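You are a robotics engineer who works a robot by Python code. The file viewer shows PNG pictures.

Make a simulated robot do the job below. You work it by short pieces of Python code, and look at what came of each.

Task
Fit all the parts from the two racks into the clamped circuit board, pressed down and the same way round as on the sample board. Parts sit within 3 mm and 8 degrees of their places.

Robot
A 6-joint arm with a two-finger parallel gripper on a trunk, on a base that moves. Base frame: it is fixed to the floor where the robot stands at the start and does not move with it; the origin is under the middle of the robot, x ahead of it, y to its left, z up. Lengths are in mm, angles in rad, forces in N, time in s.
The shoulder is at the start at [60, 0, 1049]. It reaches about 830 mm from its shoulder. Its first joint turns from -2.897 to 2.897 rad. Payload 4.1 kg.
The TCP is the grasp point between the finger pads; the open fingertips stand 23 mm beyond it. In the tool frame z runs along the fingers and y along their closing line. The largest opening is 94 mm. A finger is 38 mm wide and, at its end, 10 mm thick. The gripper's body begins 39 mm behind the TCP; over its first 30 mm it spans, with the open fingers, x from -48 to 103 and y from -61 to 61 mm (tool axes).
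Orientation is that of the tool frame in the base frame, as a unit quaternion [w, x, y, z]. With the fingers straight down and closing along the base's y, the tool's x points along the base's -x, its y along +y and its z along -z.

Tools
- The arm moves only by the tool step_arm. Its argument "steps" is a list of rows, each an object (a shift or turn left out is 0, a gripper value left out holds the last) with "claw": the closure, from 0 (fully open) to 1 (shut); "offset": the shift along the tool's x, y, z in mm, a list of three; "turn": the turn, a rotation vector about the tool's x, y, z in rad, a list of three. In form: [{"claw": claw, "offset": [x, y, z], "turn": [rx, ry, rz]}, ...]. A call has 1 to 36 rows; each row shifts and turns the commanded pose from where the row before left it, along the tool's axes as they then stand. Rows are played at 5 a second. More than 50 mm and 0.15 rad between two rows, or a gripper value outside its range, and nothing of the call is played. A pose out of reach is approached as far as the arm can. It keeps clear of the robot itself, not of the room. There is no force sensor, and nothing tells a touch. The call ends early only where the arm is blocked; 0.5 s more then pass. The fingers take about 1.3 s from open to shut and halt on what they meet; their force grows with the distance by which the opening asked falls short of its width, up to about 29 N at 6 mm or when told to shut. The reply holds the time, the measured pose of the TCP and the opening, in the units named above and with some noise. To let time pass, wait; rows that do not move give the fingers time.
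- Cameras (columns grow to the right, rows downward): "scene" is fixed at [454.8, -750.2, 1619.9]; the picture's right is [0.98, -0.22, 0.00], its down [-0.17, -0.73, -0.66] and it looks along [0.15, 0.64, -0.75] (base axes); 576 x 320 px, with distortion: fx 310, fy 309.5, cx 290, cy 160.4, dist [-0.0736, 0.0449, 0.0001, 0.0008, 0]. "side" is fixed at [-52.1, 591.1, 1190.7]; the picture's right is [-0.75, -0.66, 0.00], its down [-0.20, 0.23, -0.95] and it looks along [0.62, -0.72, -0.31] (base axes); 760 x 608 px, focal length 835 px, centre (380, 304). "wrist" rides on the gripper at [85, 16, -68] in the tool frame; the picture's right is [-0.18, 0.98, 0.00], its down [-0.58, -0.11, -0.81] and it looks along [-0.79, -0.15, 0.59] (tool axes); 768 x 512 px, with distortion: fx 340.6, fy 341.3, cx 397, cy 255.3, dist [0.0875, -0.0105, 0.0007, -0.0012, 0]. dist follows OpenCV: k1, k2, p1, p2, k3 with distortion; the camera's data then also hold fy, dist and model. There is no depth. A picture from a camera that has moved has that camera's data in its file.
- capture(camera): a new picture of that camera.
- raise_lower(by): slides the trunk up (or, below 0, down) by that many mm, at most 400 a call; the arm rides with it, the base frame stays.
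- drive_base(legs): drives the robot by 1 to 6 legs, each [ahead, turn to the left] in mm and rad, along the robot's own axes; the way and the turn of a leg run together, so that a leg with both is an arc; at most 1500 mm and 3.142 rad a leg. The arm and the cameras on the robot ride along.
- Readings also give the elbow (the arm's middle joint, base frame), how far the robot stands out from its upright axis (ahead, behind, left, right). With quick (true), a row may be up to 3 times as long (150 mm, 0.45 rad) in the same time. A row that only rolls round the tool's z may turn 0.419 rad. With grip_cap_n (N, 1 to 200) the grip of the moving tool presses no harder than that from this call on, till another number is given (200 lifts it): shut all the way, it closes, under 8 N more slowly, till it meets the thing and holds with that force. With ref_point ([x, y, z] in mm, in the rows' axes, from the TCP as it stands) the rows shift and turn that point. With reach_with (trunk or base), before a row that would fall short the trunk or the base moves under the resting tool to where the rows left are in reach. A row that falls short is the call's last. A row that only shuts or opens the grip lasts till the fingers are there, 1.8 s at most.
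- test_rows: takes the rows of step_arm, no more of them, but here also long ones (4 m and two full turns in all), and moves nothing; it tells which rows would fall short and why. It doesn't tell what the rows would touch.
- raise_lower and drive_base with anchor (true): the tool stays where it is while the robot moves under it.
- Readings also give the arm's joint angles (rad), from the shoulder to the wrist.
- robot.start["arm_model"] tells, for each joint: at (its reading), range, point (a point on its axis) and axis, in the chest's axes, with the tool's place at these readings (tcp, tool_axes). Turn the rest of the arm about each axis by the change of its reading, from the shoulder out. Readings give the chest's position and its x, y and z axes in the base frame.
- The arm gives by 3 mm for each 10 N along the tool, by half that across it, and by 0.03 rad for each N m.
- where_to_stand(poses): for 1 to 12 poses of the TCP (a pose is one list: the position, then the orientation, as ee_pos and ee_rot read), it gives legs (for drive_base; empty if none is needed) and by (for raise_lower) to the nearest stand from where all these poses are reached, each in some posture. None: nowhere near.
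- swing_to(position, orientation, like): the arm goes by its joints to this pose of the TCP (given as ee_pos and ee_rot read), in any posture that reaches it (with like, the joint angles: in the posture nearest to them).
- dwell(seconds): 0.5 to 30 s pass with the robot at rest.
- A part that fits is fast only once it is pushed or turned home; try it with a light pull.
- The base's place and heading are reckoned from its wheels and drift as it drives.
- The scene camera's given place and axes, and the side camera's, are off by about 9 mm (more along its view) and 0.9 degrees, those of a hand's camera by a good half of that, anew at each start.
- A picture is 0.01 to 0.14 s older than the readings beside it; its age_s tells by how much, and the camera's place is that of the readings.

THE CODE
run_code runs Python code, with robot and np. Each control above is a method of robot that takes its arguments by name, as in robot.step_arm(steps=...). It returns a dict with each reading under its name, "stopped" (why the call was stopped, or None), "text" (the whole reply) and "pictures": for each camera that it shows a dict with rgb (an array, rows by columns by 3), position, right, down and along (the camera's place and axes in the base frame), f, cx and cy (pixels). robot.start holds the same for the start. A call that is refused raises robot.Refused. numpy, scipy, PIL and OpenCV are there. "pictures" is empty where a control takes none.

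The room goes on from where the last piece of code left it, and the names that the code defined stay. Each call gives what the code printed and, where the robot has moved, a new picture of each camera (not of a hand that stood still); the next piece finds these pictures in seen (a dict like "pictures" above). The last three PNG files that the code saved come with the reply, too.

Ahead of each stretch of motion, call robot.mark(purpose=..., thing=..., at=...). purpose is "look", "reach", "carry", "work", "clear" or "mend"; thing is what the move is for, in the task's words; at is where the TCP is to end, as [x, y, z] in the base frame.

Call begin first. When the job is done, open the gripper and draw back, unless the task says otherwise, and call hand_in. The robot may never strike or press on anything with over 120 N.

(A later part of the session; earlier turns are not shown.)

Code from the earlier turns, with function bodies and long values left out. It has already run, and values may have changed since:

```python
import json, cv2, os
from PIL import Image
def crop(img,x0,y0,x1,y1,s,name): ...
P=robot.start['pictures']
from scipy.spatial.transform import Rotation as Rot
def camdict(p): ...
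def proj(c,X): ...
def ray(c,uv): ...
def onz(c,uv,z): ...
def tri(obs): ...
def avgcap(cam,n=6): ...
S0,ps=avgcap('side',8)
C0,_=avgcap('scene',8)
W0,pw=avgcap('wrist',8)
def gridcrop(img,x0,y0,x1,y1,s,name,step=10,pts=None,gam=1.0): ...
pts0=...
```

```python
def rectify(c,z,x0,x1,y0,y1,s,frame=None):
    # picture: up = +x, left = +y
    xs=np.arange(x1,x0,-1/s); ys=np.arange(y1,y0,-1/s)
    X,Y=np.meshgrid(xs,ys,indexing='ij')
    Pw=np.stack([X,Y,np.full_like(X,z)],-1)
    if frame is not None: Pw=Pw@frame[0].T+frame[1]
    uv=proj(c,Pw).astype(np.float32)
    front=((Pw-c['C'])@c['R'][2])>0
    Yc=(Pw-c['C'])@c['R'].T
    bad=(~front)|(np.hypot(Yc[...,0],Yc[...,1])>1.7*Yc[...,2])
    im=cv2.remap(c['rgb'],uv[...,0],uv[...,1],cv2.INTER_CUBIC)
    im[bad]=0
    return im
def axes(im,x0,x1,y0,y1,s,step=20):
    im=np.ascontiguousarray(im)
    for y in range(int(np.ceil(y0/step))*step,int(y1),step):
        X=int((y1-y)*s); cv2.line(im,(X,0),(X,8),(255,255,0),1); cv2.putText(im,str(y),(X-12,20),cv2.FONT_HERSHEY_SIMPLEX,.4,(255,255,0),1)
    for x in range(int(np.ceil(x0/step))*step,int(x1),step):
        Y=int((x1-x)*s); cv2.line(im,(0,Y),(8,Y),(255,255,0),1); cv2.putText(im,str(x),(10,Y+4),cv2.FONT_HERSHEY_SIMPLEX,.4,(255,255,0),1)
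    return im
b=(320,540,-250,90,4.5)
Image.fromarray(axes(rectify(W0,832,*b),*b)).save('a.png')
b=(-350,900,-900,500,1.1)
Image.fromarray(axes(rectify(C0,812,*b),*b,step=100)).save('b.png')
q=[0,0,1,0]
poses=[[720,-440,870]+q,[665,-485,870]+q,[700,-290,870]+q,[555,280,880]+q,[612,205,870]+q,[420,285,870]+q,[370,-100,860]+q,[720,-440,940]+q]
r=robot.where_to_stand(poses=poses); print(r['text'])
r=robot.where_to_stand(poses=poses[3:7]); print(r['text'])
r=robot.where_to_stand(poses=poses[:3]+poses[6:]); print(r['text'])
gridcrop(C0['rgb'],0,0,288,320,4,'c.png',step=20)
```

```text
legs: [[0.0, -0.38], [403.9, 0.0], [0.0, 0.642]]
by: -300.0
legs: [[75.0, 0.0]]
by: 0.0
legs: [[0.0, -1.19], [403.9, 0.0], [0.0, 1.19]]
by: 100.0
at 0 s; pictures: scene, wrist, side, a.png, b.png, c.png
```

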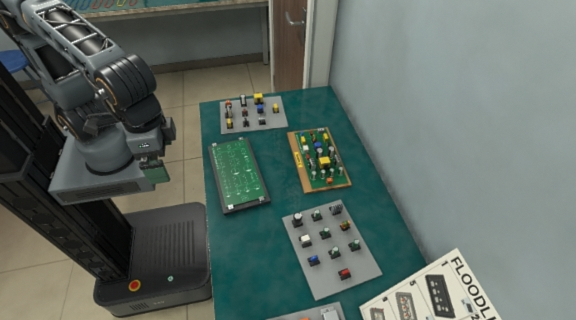

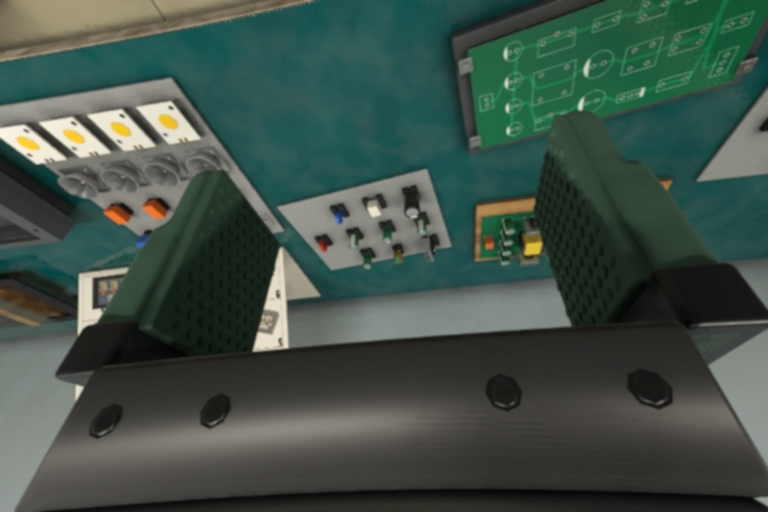

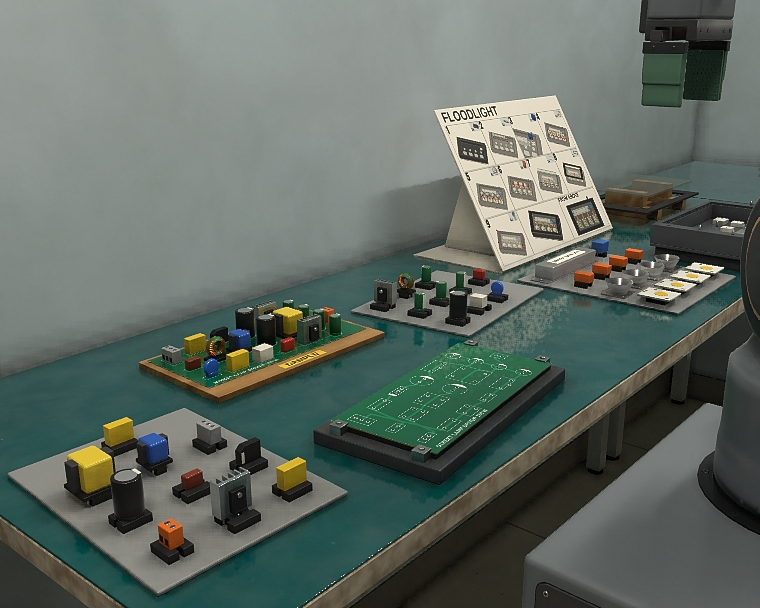

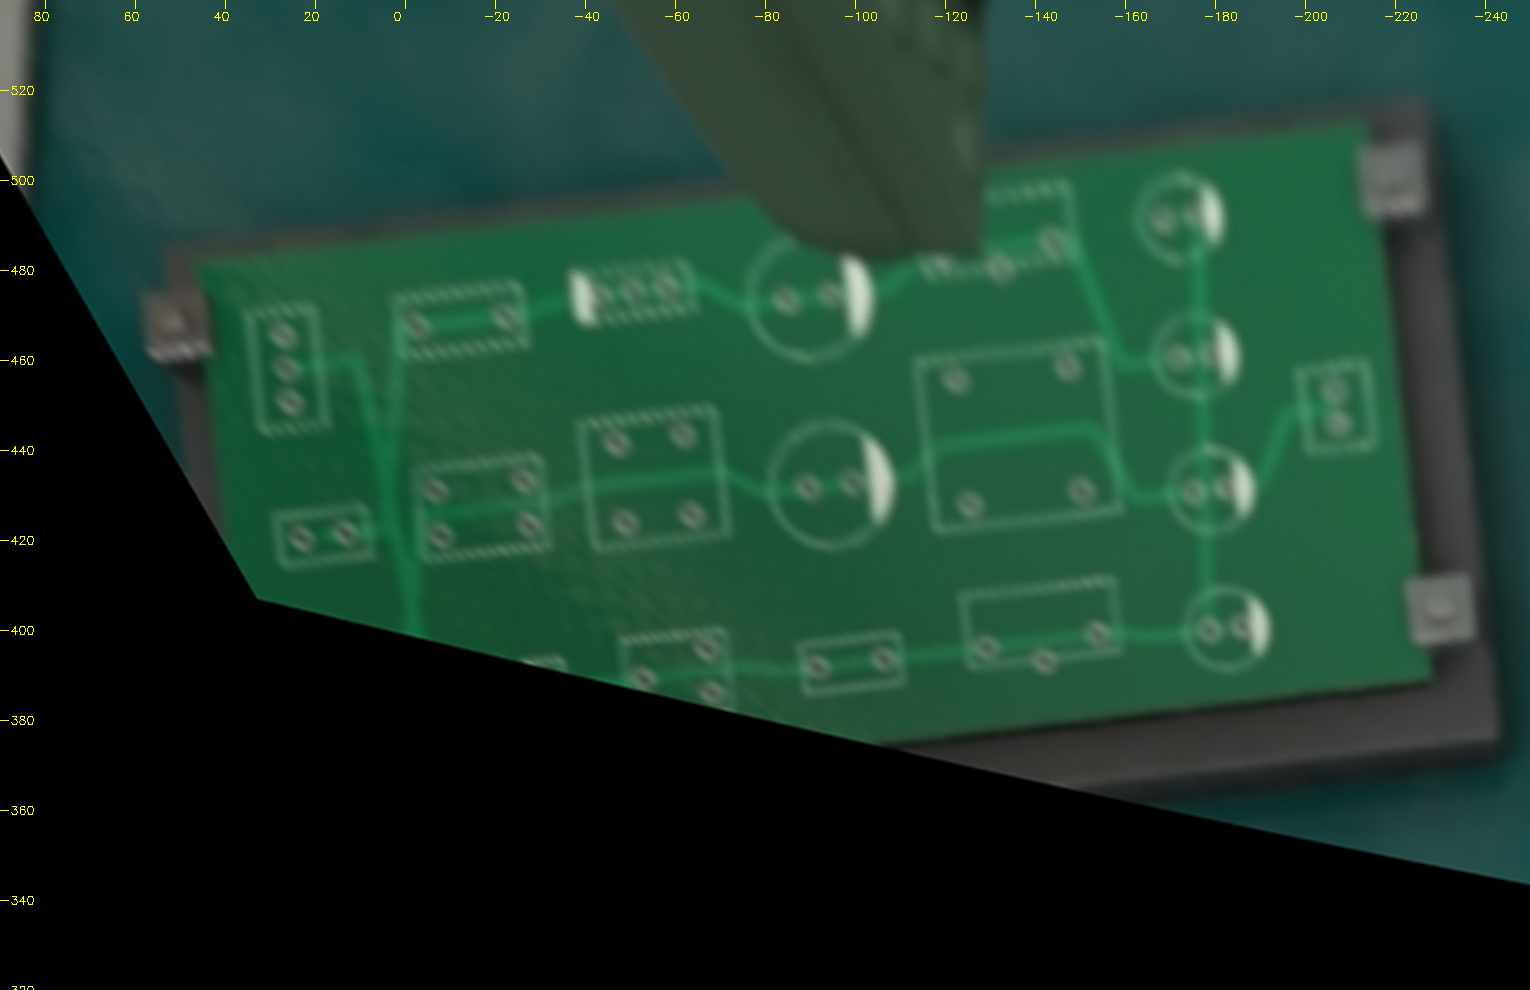

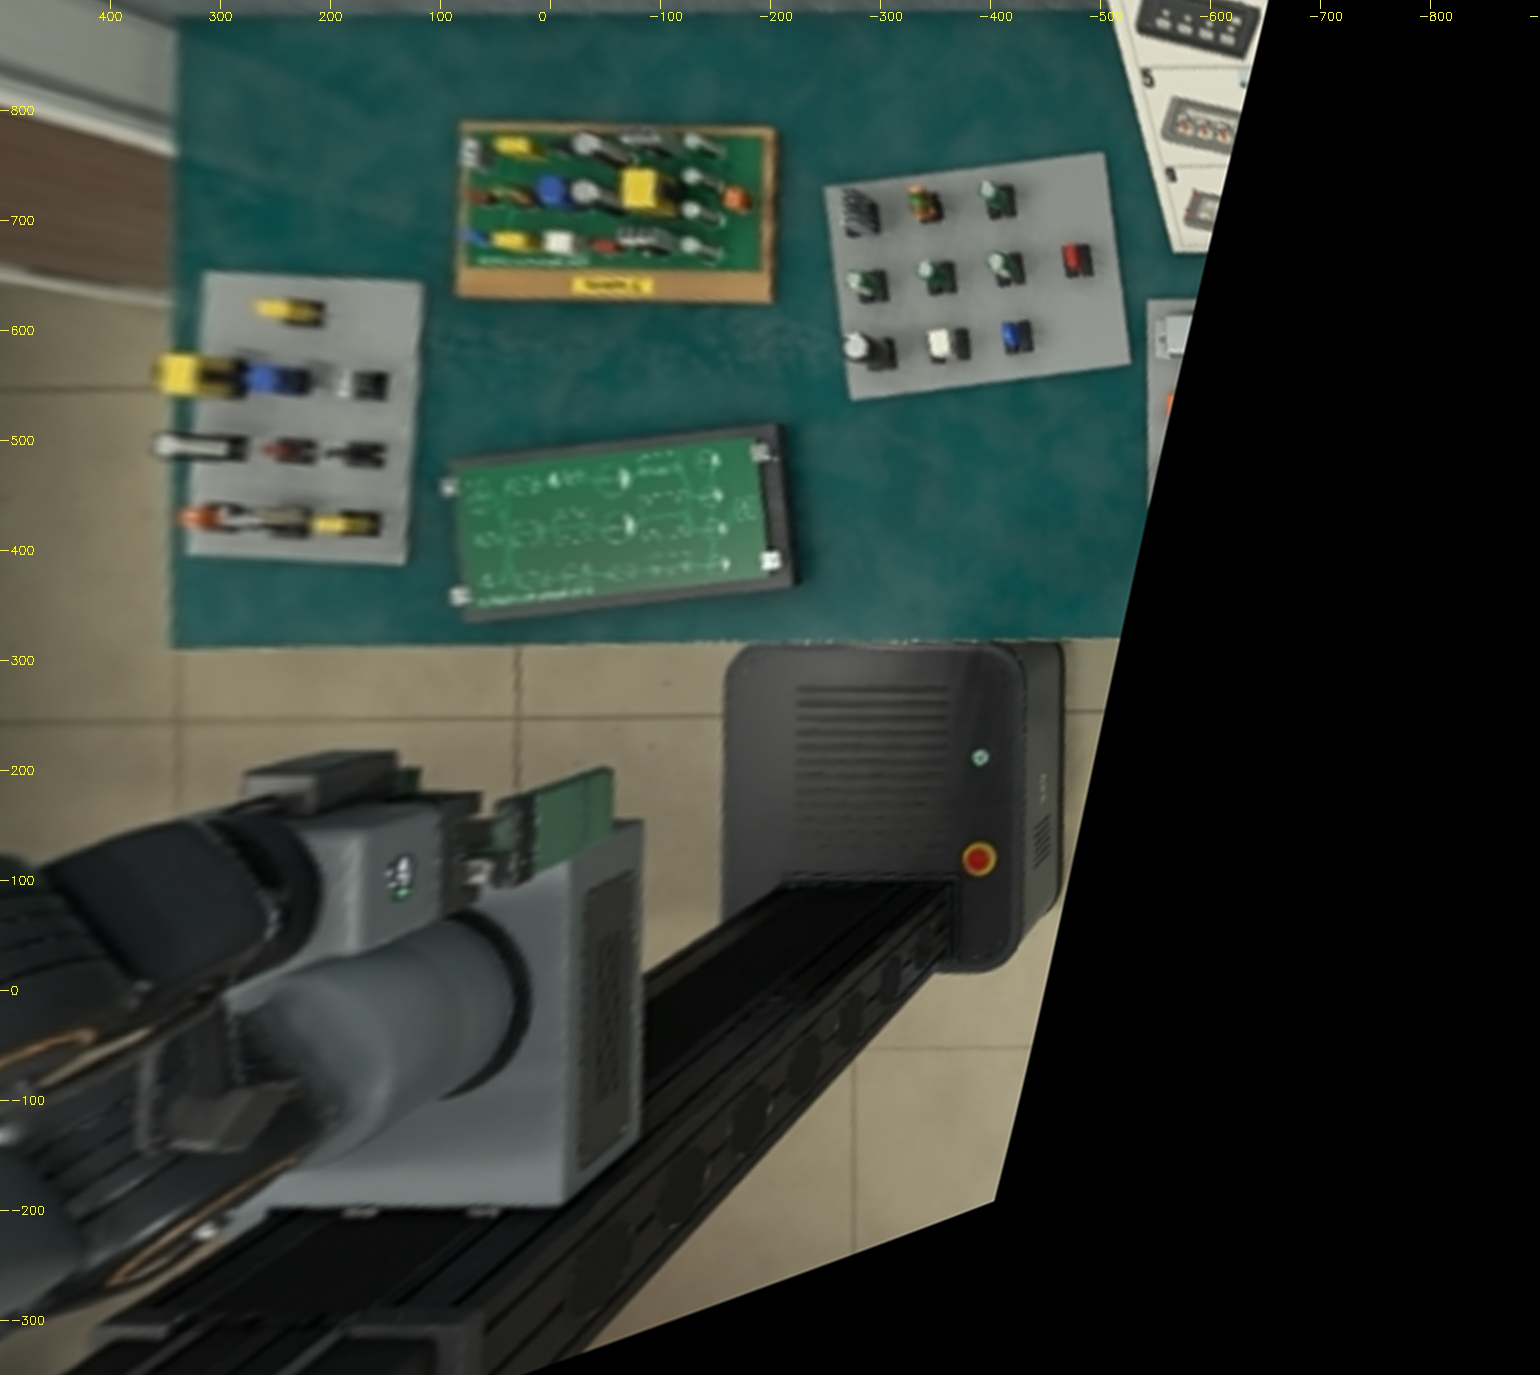

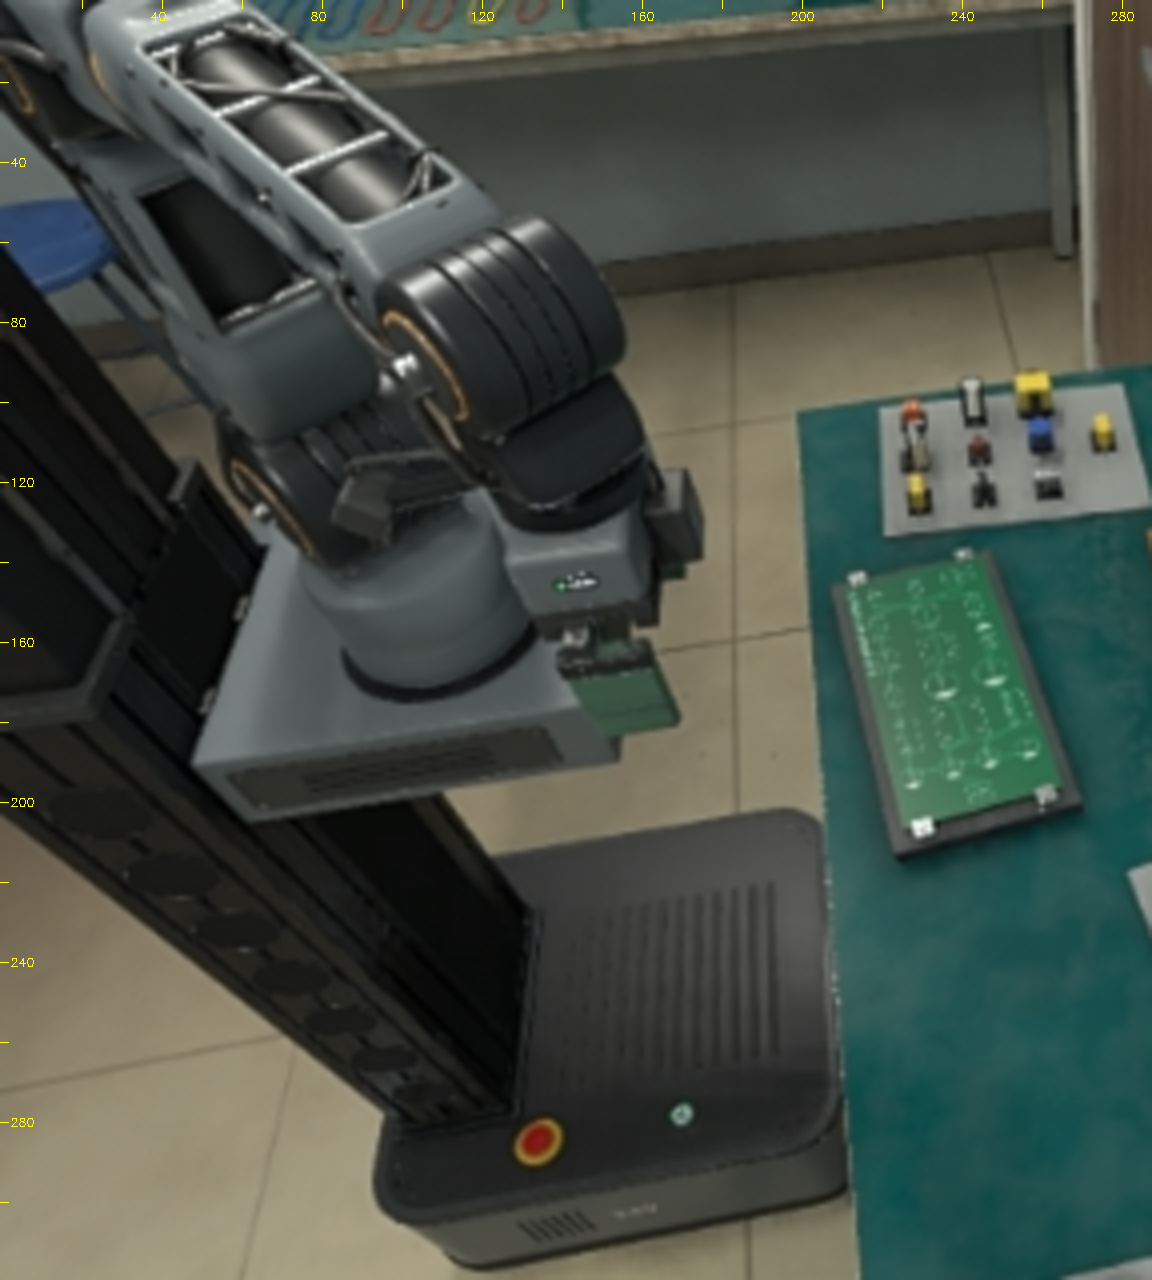

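```python
def Rtool(psi): return Rot.from_euler('z',psi).as_matrix()@np.diag([-1.,1,-1])
def q2R(q): return Rot.from_quat([q[1],q[2],q[3],q[0]]).as_matrix()
def R2q(R):
    q=Rot.from_matrix(R).as_quat(); return [q[3],q[0],q[1],q[2]]
T0=np.array(robot.start['ee_pos']); R0=q2R(robot.start['ee_rot'])
fp=np.array([[sx*19,sy*y,z] for sx in(-1,1) for sy in(-1,1) for y in(47,57) for z in (23,0,-23)])
gridcrop(S0['rgb'],620,0,760,130,8,'a.png',pts=proj(S0,fp@R0.T+T0))
gridcrop(W0['rgb'],0,60,768,400,2,'b.png',step=20,pts=proj(W0,fp@R0.T+T0),gam=.7)
gridcrop(S0['rgb'],440,300,760,608,4,'c.png',step=20,gam=.55)
for uv in[(595,472),(615,458),(678,402)]: print(onz(S0,np.array(uv,float),0))
print('cam in tool',R0.T@(W0['C']-T0), W0['R']@R0)
for uv in[(523,562),(706,403)]: print(onz(S0,np.array(uv,float),880))
```

```text
[  878.7490219  -1416.28954609     0.        ]
[  873.26988493 -1531.00751399     0.        ]
[  890.8517433  -2039.30537107     0.        ]
cam in tool [ 85.36019628  16.36019628 -70.00372039] [[-1.82790390e-01  9.83151582e-01 -7.99711258e-04]
 [-5.82856555e-01 -1.09021365e-01 -8.05228277e-01]
 [-7.91748640e-01 -1.46721874e-01  5.92964402e-01]]
[171.75367166 198.81338061 880.        ]
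[ 174.38763679 -109.48579608  880.        ]
at 0 s; pictures: a.png, b.png, c.png
```

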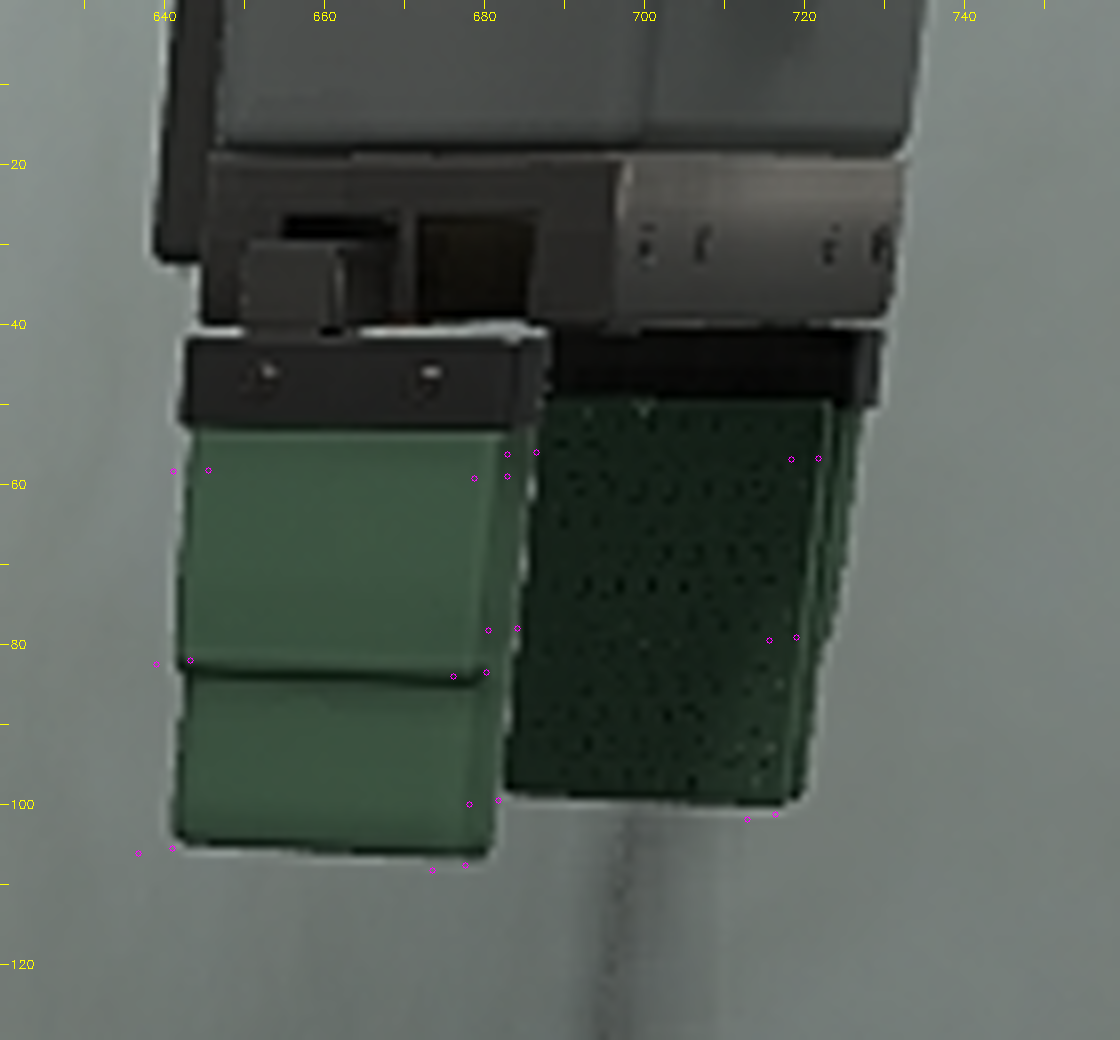

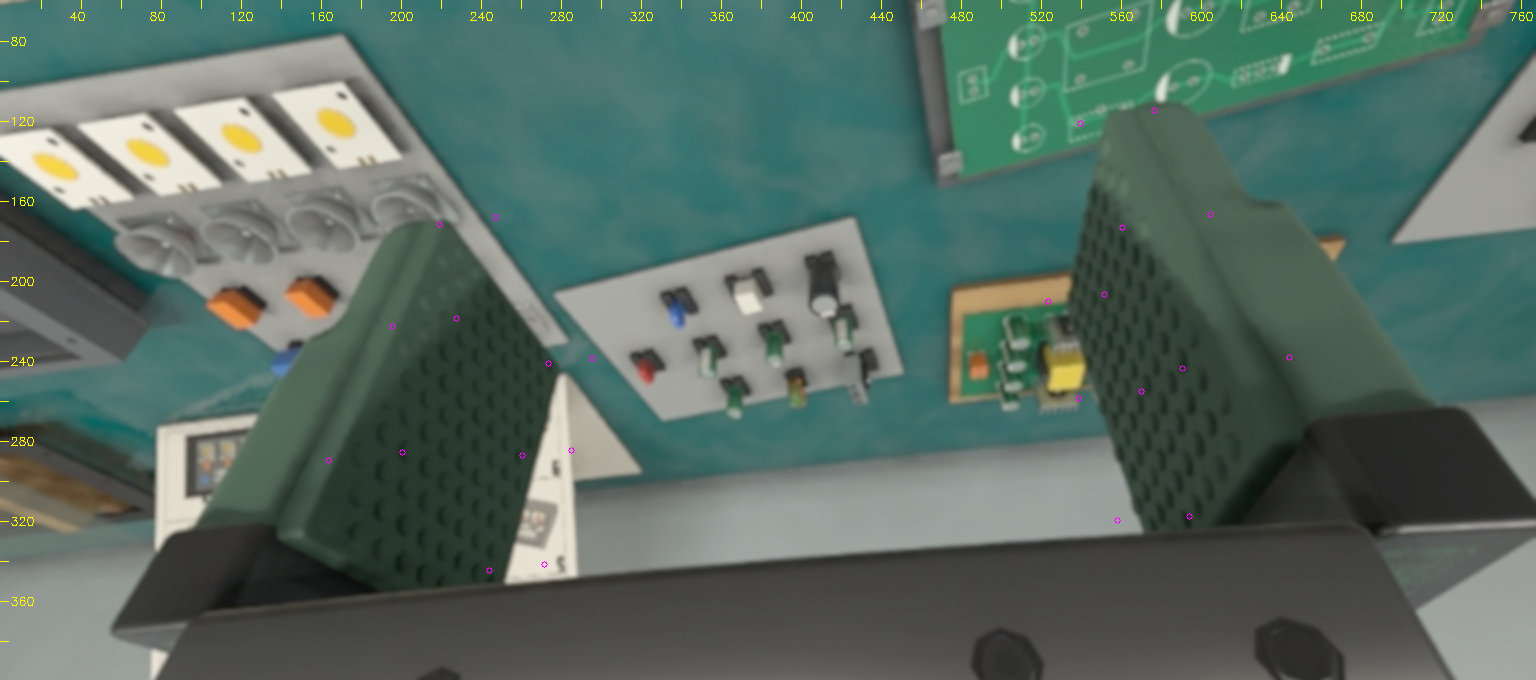

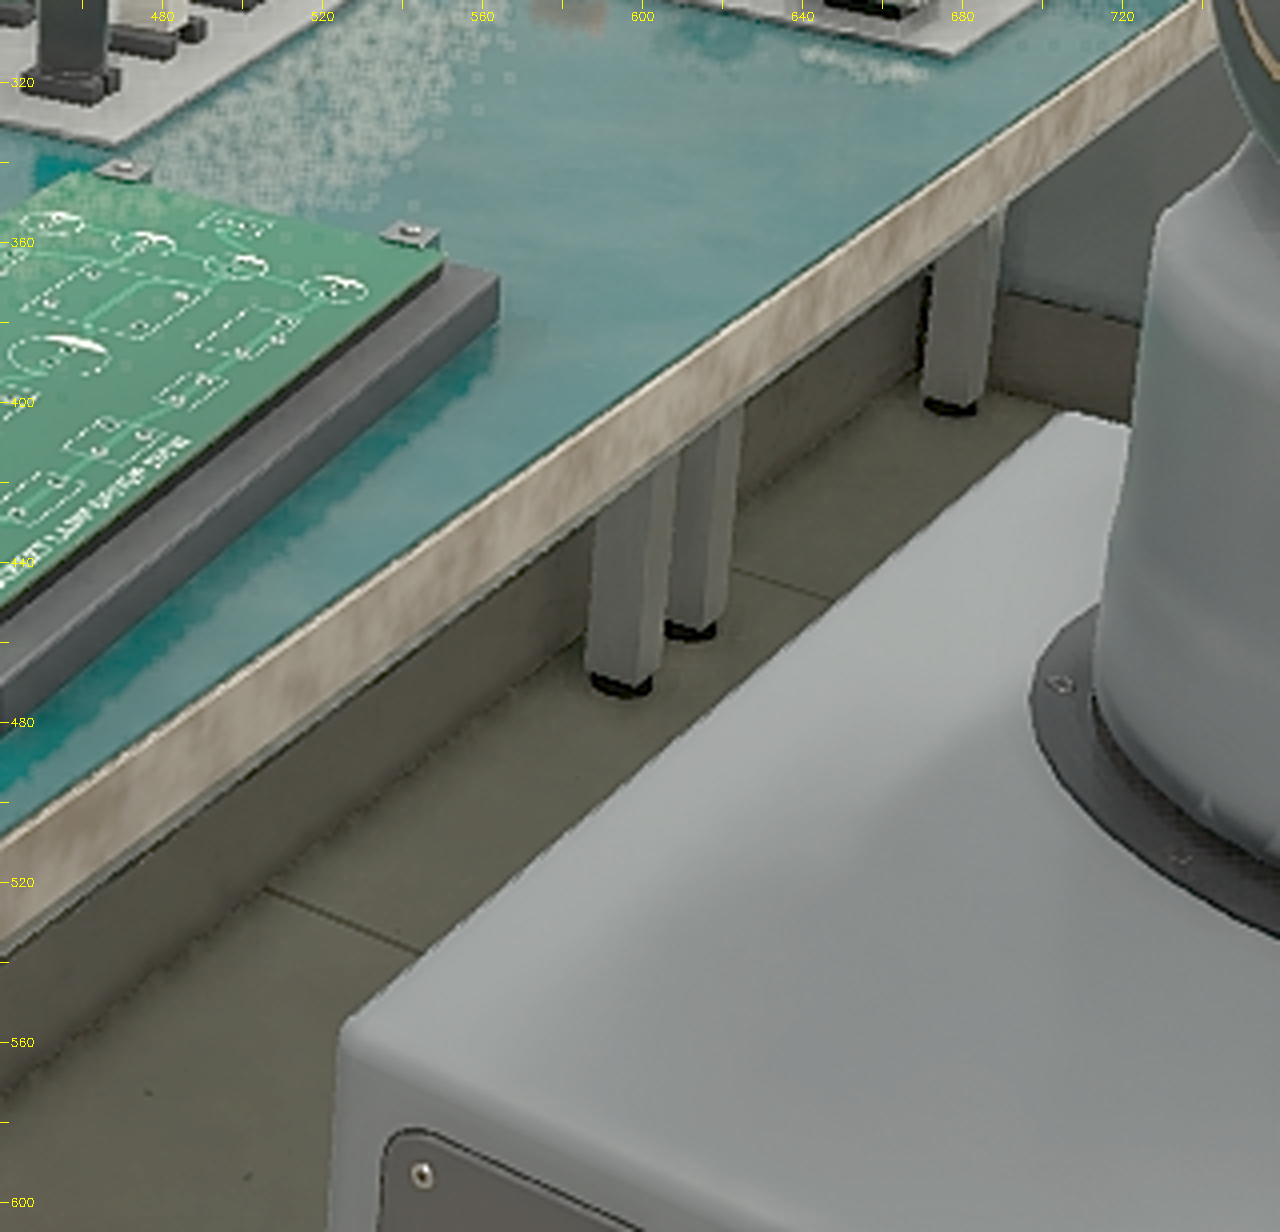

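```python
import pickle
cmd=dict(p=np.array([299.,-285,1145.3]),psi=0.0,claw=0.0,R=Rtool(0))
LOG=[]; VIEWS={}
def dense(wps,rad):
    W=np.array(wps,float); out=[W[0]]
    def seg(a,b):
        n=max(2,int(max(np.linalg.norm(b[:3]-a[:3]),abs(b[3]-a[3])*300)/.5))
        return [a+(b-a)*t for t in np.linspace(0,1,n)[1:]]
    cur=W[0]
    for i in range(1,len(W)-1):
        r=rad[i-1] if hasattr(rad,'__len__') else rad
        a,b,c=W[i-1],W[i],W[i+1]
        la=np.linalg.norm(b[:3]-a[:3])+1e-9; lc=np.linalg.norm(c[:3]-b[:3])+1e-9
        p0=b+(a-b)*min(r/la,.5 if i>1 else .95); p2=b+(c-b)*min(r/lc,.5 if i<len(W)-2 else .95)
        out+=seg(cur,p0)
        out+=[(1-t)**2*p0+2*t*(1-t)*b+t*t*p2 for t in np.linspace(0,1,120)[1:]]
        cur=p2
    out+=seg(cur,W[-1])
    return np.array(out)
def sample(D,v0=14,v1=12,vmax=46,wmax=.143,k=.6):
    dp=np.linalg.norm(np.diff(D[:,:3],axis=0),axis=1); s=np.r_[0,np.cumsum(dp)]; sm=(s[1:]+s[:-1])/2
    v=np.minimum(vmax,np.minimum(v0+k*sm,v1+k*(s[-1]-sm)))
    dt=np.maximum(dp/v,abs(np.diff(D[:,3]))/wmax)+1e-9
    t=np.r_[0,np.cumsum(dt)]; n=max(1,int(np.ceil(t[-1])))
    tt=np.linspace(0,t[-1],n+1)[1:]
    return np.stack([np.interp(tt,t,D[:,j]) for j in range(D.shape[1])],1)
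def here(): return list(cmd['p'])+[cmd['psi'],cmd['claw']]
def plan(wps,rad=30,start=None,**kw): return sample(dense([start or here()]+list(wps),rad),**kw)
def torows(Pth):
    p=cmd['p'].copy(); R=cmd['R'].copy(); rows=[]
    for w in Pth:
        Rn=Rtool(w[3])
        rows.append(dict(claw=float(np.clip(w[4],0,1)),offset=[float(x) for x in R.T@(w[:3]-p)],turn=[float(x) for x in Rot.from_matrix(R.T@Rn).as_rotvec()]))
        p=w[:3].copy(); R=Rn
    return rows
def psi_of(R): return np.arctan2(-R[1,0],-R[0,0])
def run(Pth,name=None,n=4,**kw):
    Pth=np.array(Pth,float)
    for i in range(0,len(Pth),36):
        part=Pth[i:i+36]
        r=robot.step_arm(steps=torows(part),**kw)
        w=part[-1]; cmd.update(p=w[:3].copy(),psi=w[3],claw=w[4],R=Rtool(w[3]))
        LOG.append(dict(cmd=w.copy(),pos=r['ee_pos'],rot=r['ee_rot'],gap=r['finger_gap'],q=r['joint angles'],t=r['t']))
        Rm=q2R(r['ee_rot'])
        print('rows',len(part),'t',r['t'],'cmd',np.round(w,2),'err',np.round(np.array(r['ee_pos'])-w[:3],1),'rot err deg',np.round(np.degrees(Rot.from_matrix(Rm@cmd['R'].T).as_rotvec()),2),'gap',r['finger_gap'],'stopped',r['stopped'])
        if r['stopped']: print(r['text']); raise RuntimeError('stopped')
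    if name: snap(name,r,n)
    return r
def snap(name,r,n=4):
    c,_=avgcap('wrist',n)
    c['T']=np.array(r['ee_pos']); c['Rt']=q2R(r['ee_rot']); c['gap']=r['finger_gap']; c['q']=r['joint angles']; c['cmd']=np.array(here())
    c['side']=avgcap('side',2)[0]['rgb']
    VIEWS[name]=c
    pickle.dump(c,open('view_%s.pkl'%name,'wb'))
W0.update(T=T0,Rt=R0,gap=94.,cmd=np.array(here())); VIEWS['W0']=W0
Pth=plan([[385,-140,1000,0.15,0]])
print(robot.test_rows(steps=torows(Pth))['text'])
robot.mark(purpose='look',thing='clamped circuit board, on the way to the sample board',at=[385,-140,1000])
r=run(Pth,'L1'); print(r['text'])
gridcrop(VIEWS['L1']['rgb'],0,0,768,360,2,'a.png',step=20)
```

```text
every row is in reach
rows 7 t 1.9 cmd [ 3.85e+02 -1.40e+02  1.00e+03  1.50e-01  0.00e+00] err [1.9 0.  0.6] rot err deg [0.09 0.35 0.01] gap 94.0 stopped None
t: 1.9
ee_pos: [386.9, -140.0, 1000.6]
ee_rot: [-0.003, -0.075, 0.997, 0.001]
finger_gap: 94.0
joint angles: [0.405, 0.103, 0.0, 2.133, 0.0, 0.911, -0.553]
elbow: [120.4, -28.0, 1354.9]
joints allow a turn about the tool's z of: [3.491, -2.443]
trunk travel left (down, up): [-479.0, 111.0]
robot x, y, heading: [5.1, -1.4, -0.002]
stands out: [441.0, 255.0, 274.0, 268.0]
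chest position: [-0.2, -0.0, 1049.5]
chest axes: [[1.0, 0.0, 0.0], [0.0, 1.0, 0.0], [0.0, 0.0, 1.0]]
at 2 s; pictures: scene, wrist, side, a.png
```

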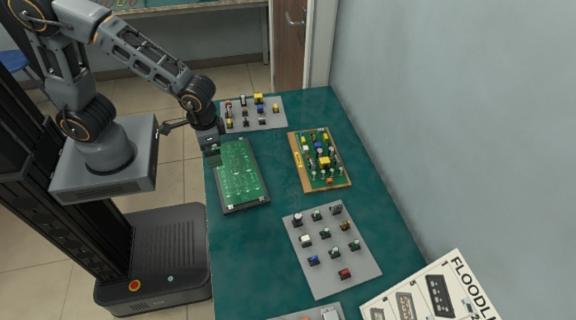

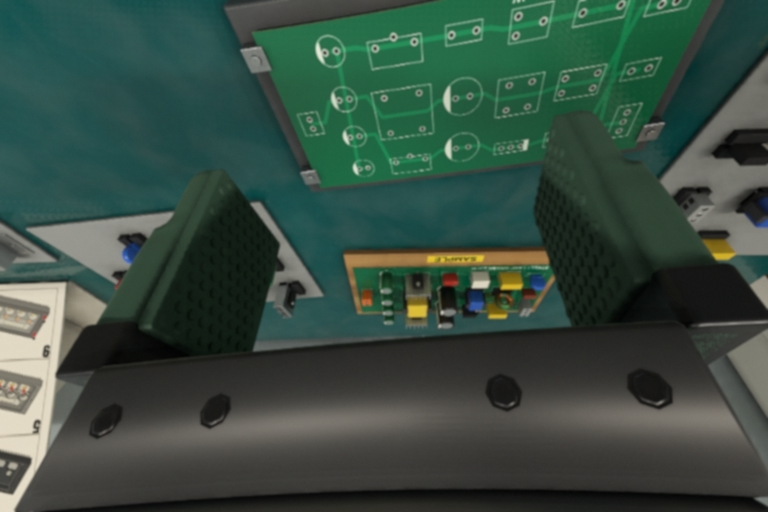

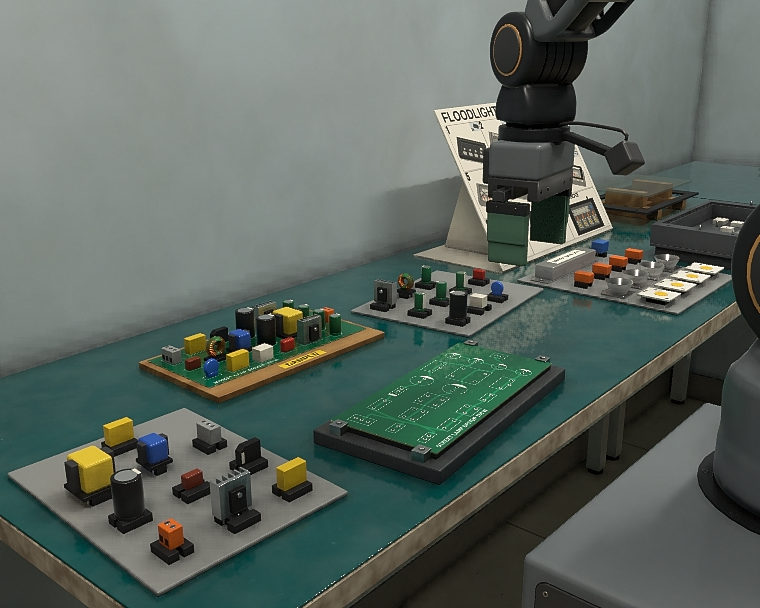

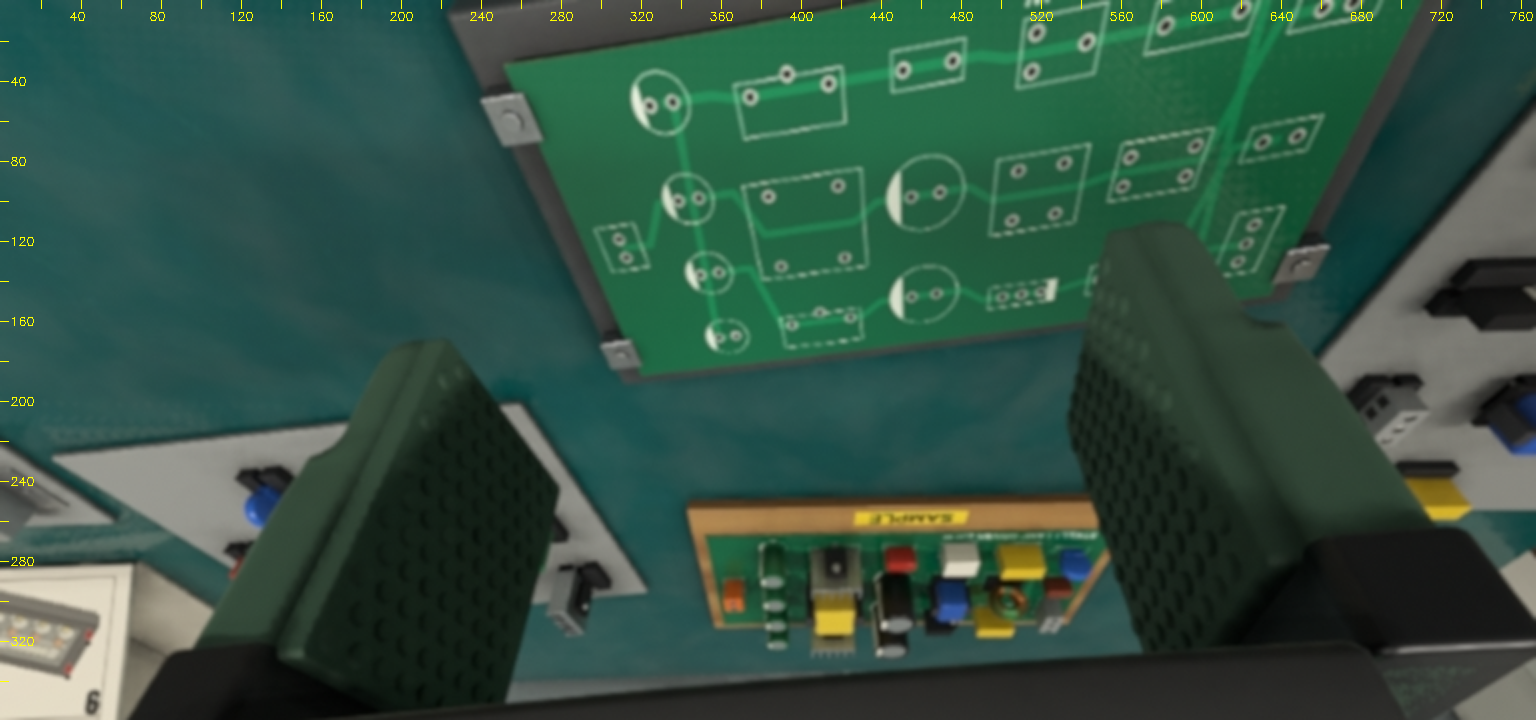

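```python
np.set_printoptions(suppress=True,linewidth=160)
print(VIEWS['L1']['C'], VIEWS['L1']['Rt'].T@(VIEWS['L1']['C']-VIEWS['L1']['T']))
Pth=plan([[640,-185,935,0.75,0]])
print(robot.test_rows(steps=torows(Pth))['text'])
robot.mark(purpose='look',thing='sample board',at=[640,-185,935])
r=run(Pth,'L2')
print(VIEWS['L2']['C'], VIEWS['L2']['Rt'].T@(VIEWS['L2']['C']-VIEWS['L2']['T']))
def flip(img,x0,y0,x1,y1,s,name,gam=.8):
    sub=(255*(img[y0:y1,x0:x1]/255.)**gam).astype(np.uint8)[::-1,::-1]
    Image.fromarray(cv2.resize(np.ascontiguousarray(sub),None,fx=s,fy=s,interpolation=cv2.INTER_CUBIC)).save(name)
flip(VIEWS['L2']['rgb'],240,100,580,350,4.5,'a.png')
```

```text
[ 299.1 -136.6 1070.7] [ 86.71061458  16.66775412 -69.5547647 ]
every row is in reach
rows 8 t 4.0 cmd [ 640.   -185.    935.      0.75    0.  ] err [1.  0.2 0.1] rot err deg [ 0.17  0.19 -0.05] gap 94.0 stopped None
[ 566.6 -231.7 1004.5] [ 86.44828314  16.63153183 -69.29225419]
at 4 s; pictures: scene, wrist, side, a.png
```

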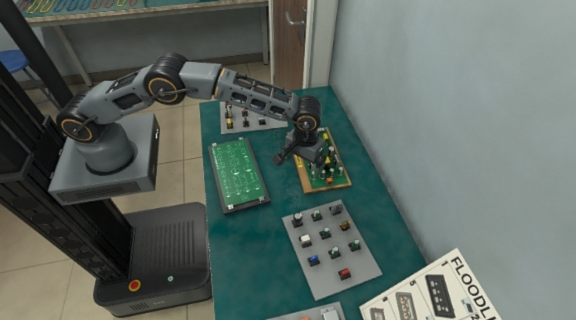

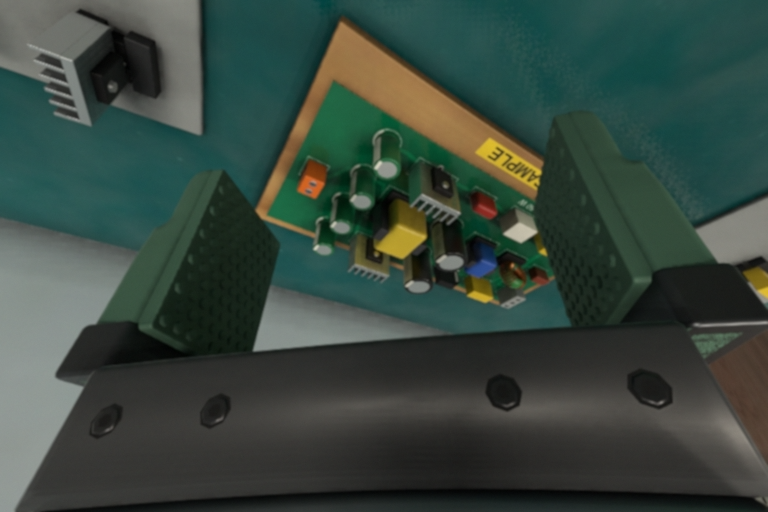

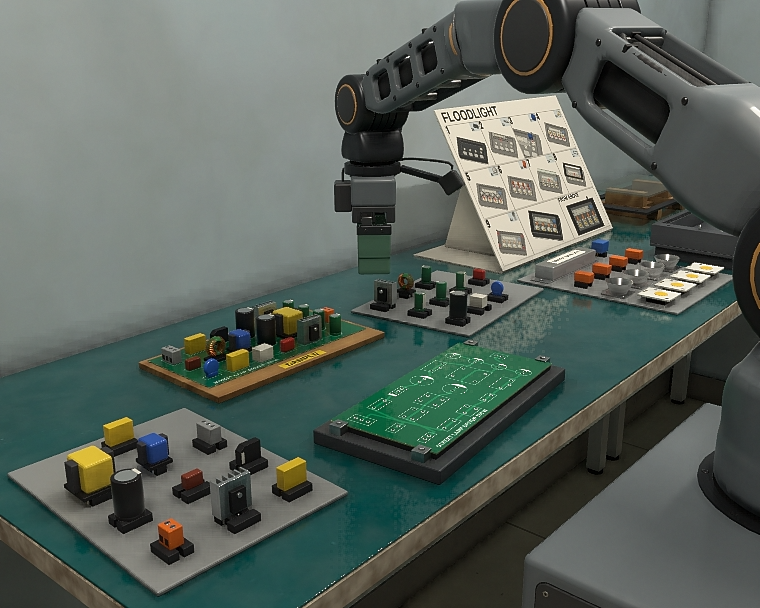

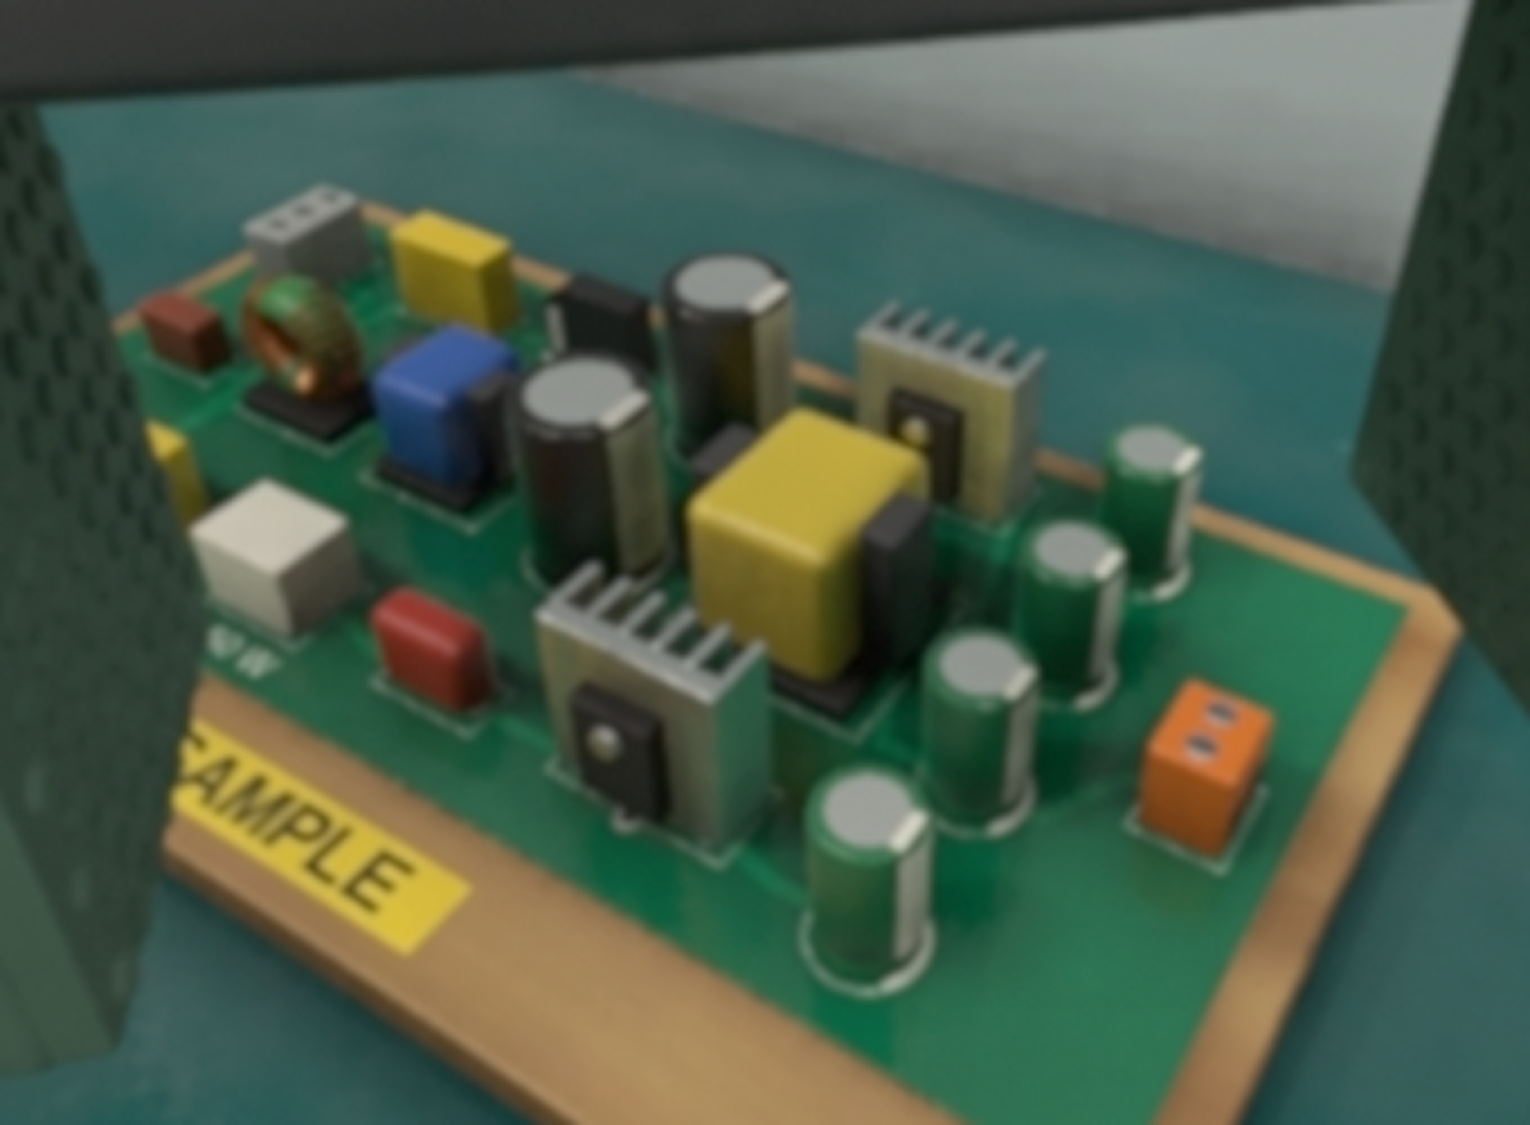

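```python
flip(VIEWS['L2']['rgb'],285,145,345,215,14,'b.png',gam=.7)
b=(330,530,-240,70,5)
Image.fromarray(axes(rectify(VIEWS['L1'],832,*b),*b)).save('a.png')
Image.fromarray(axes(rectify(S0,834,*b),*b)).save('c.png')
```

```text
at 4 s; pictures: b.png, a.png, c.png
```

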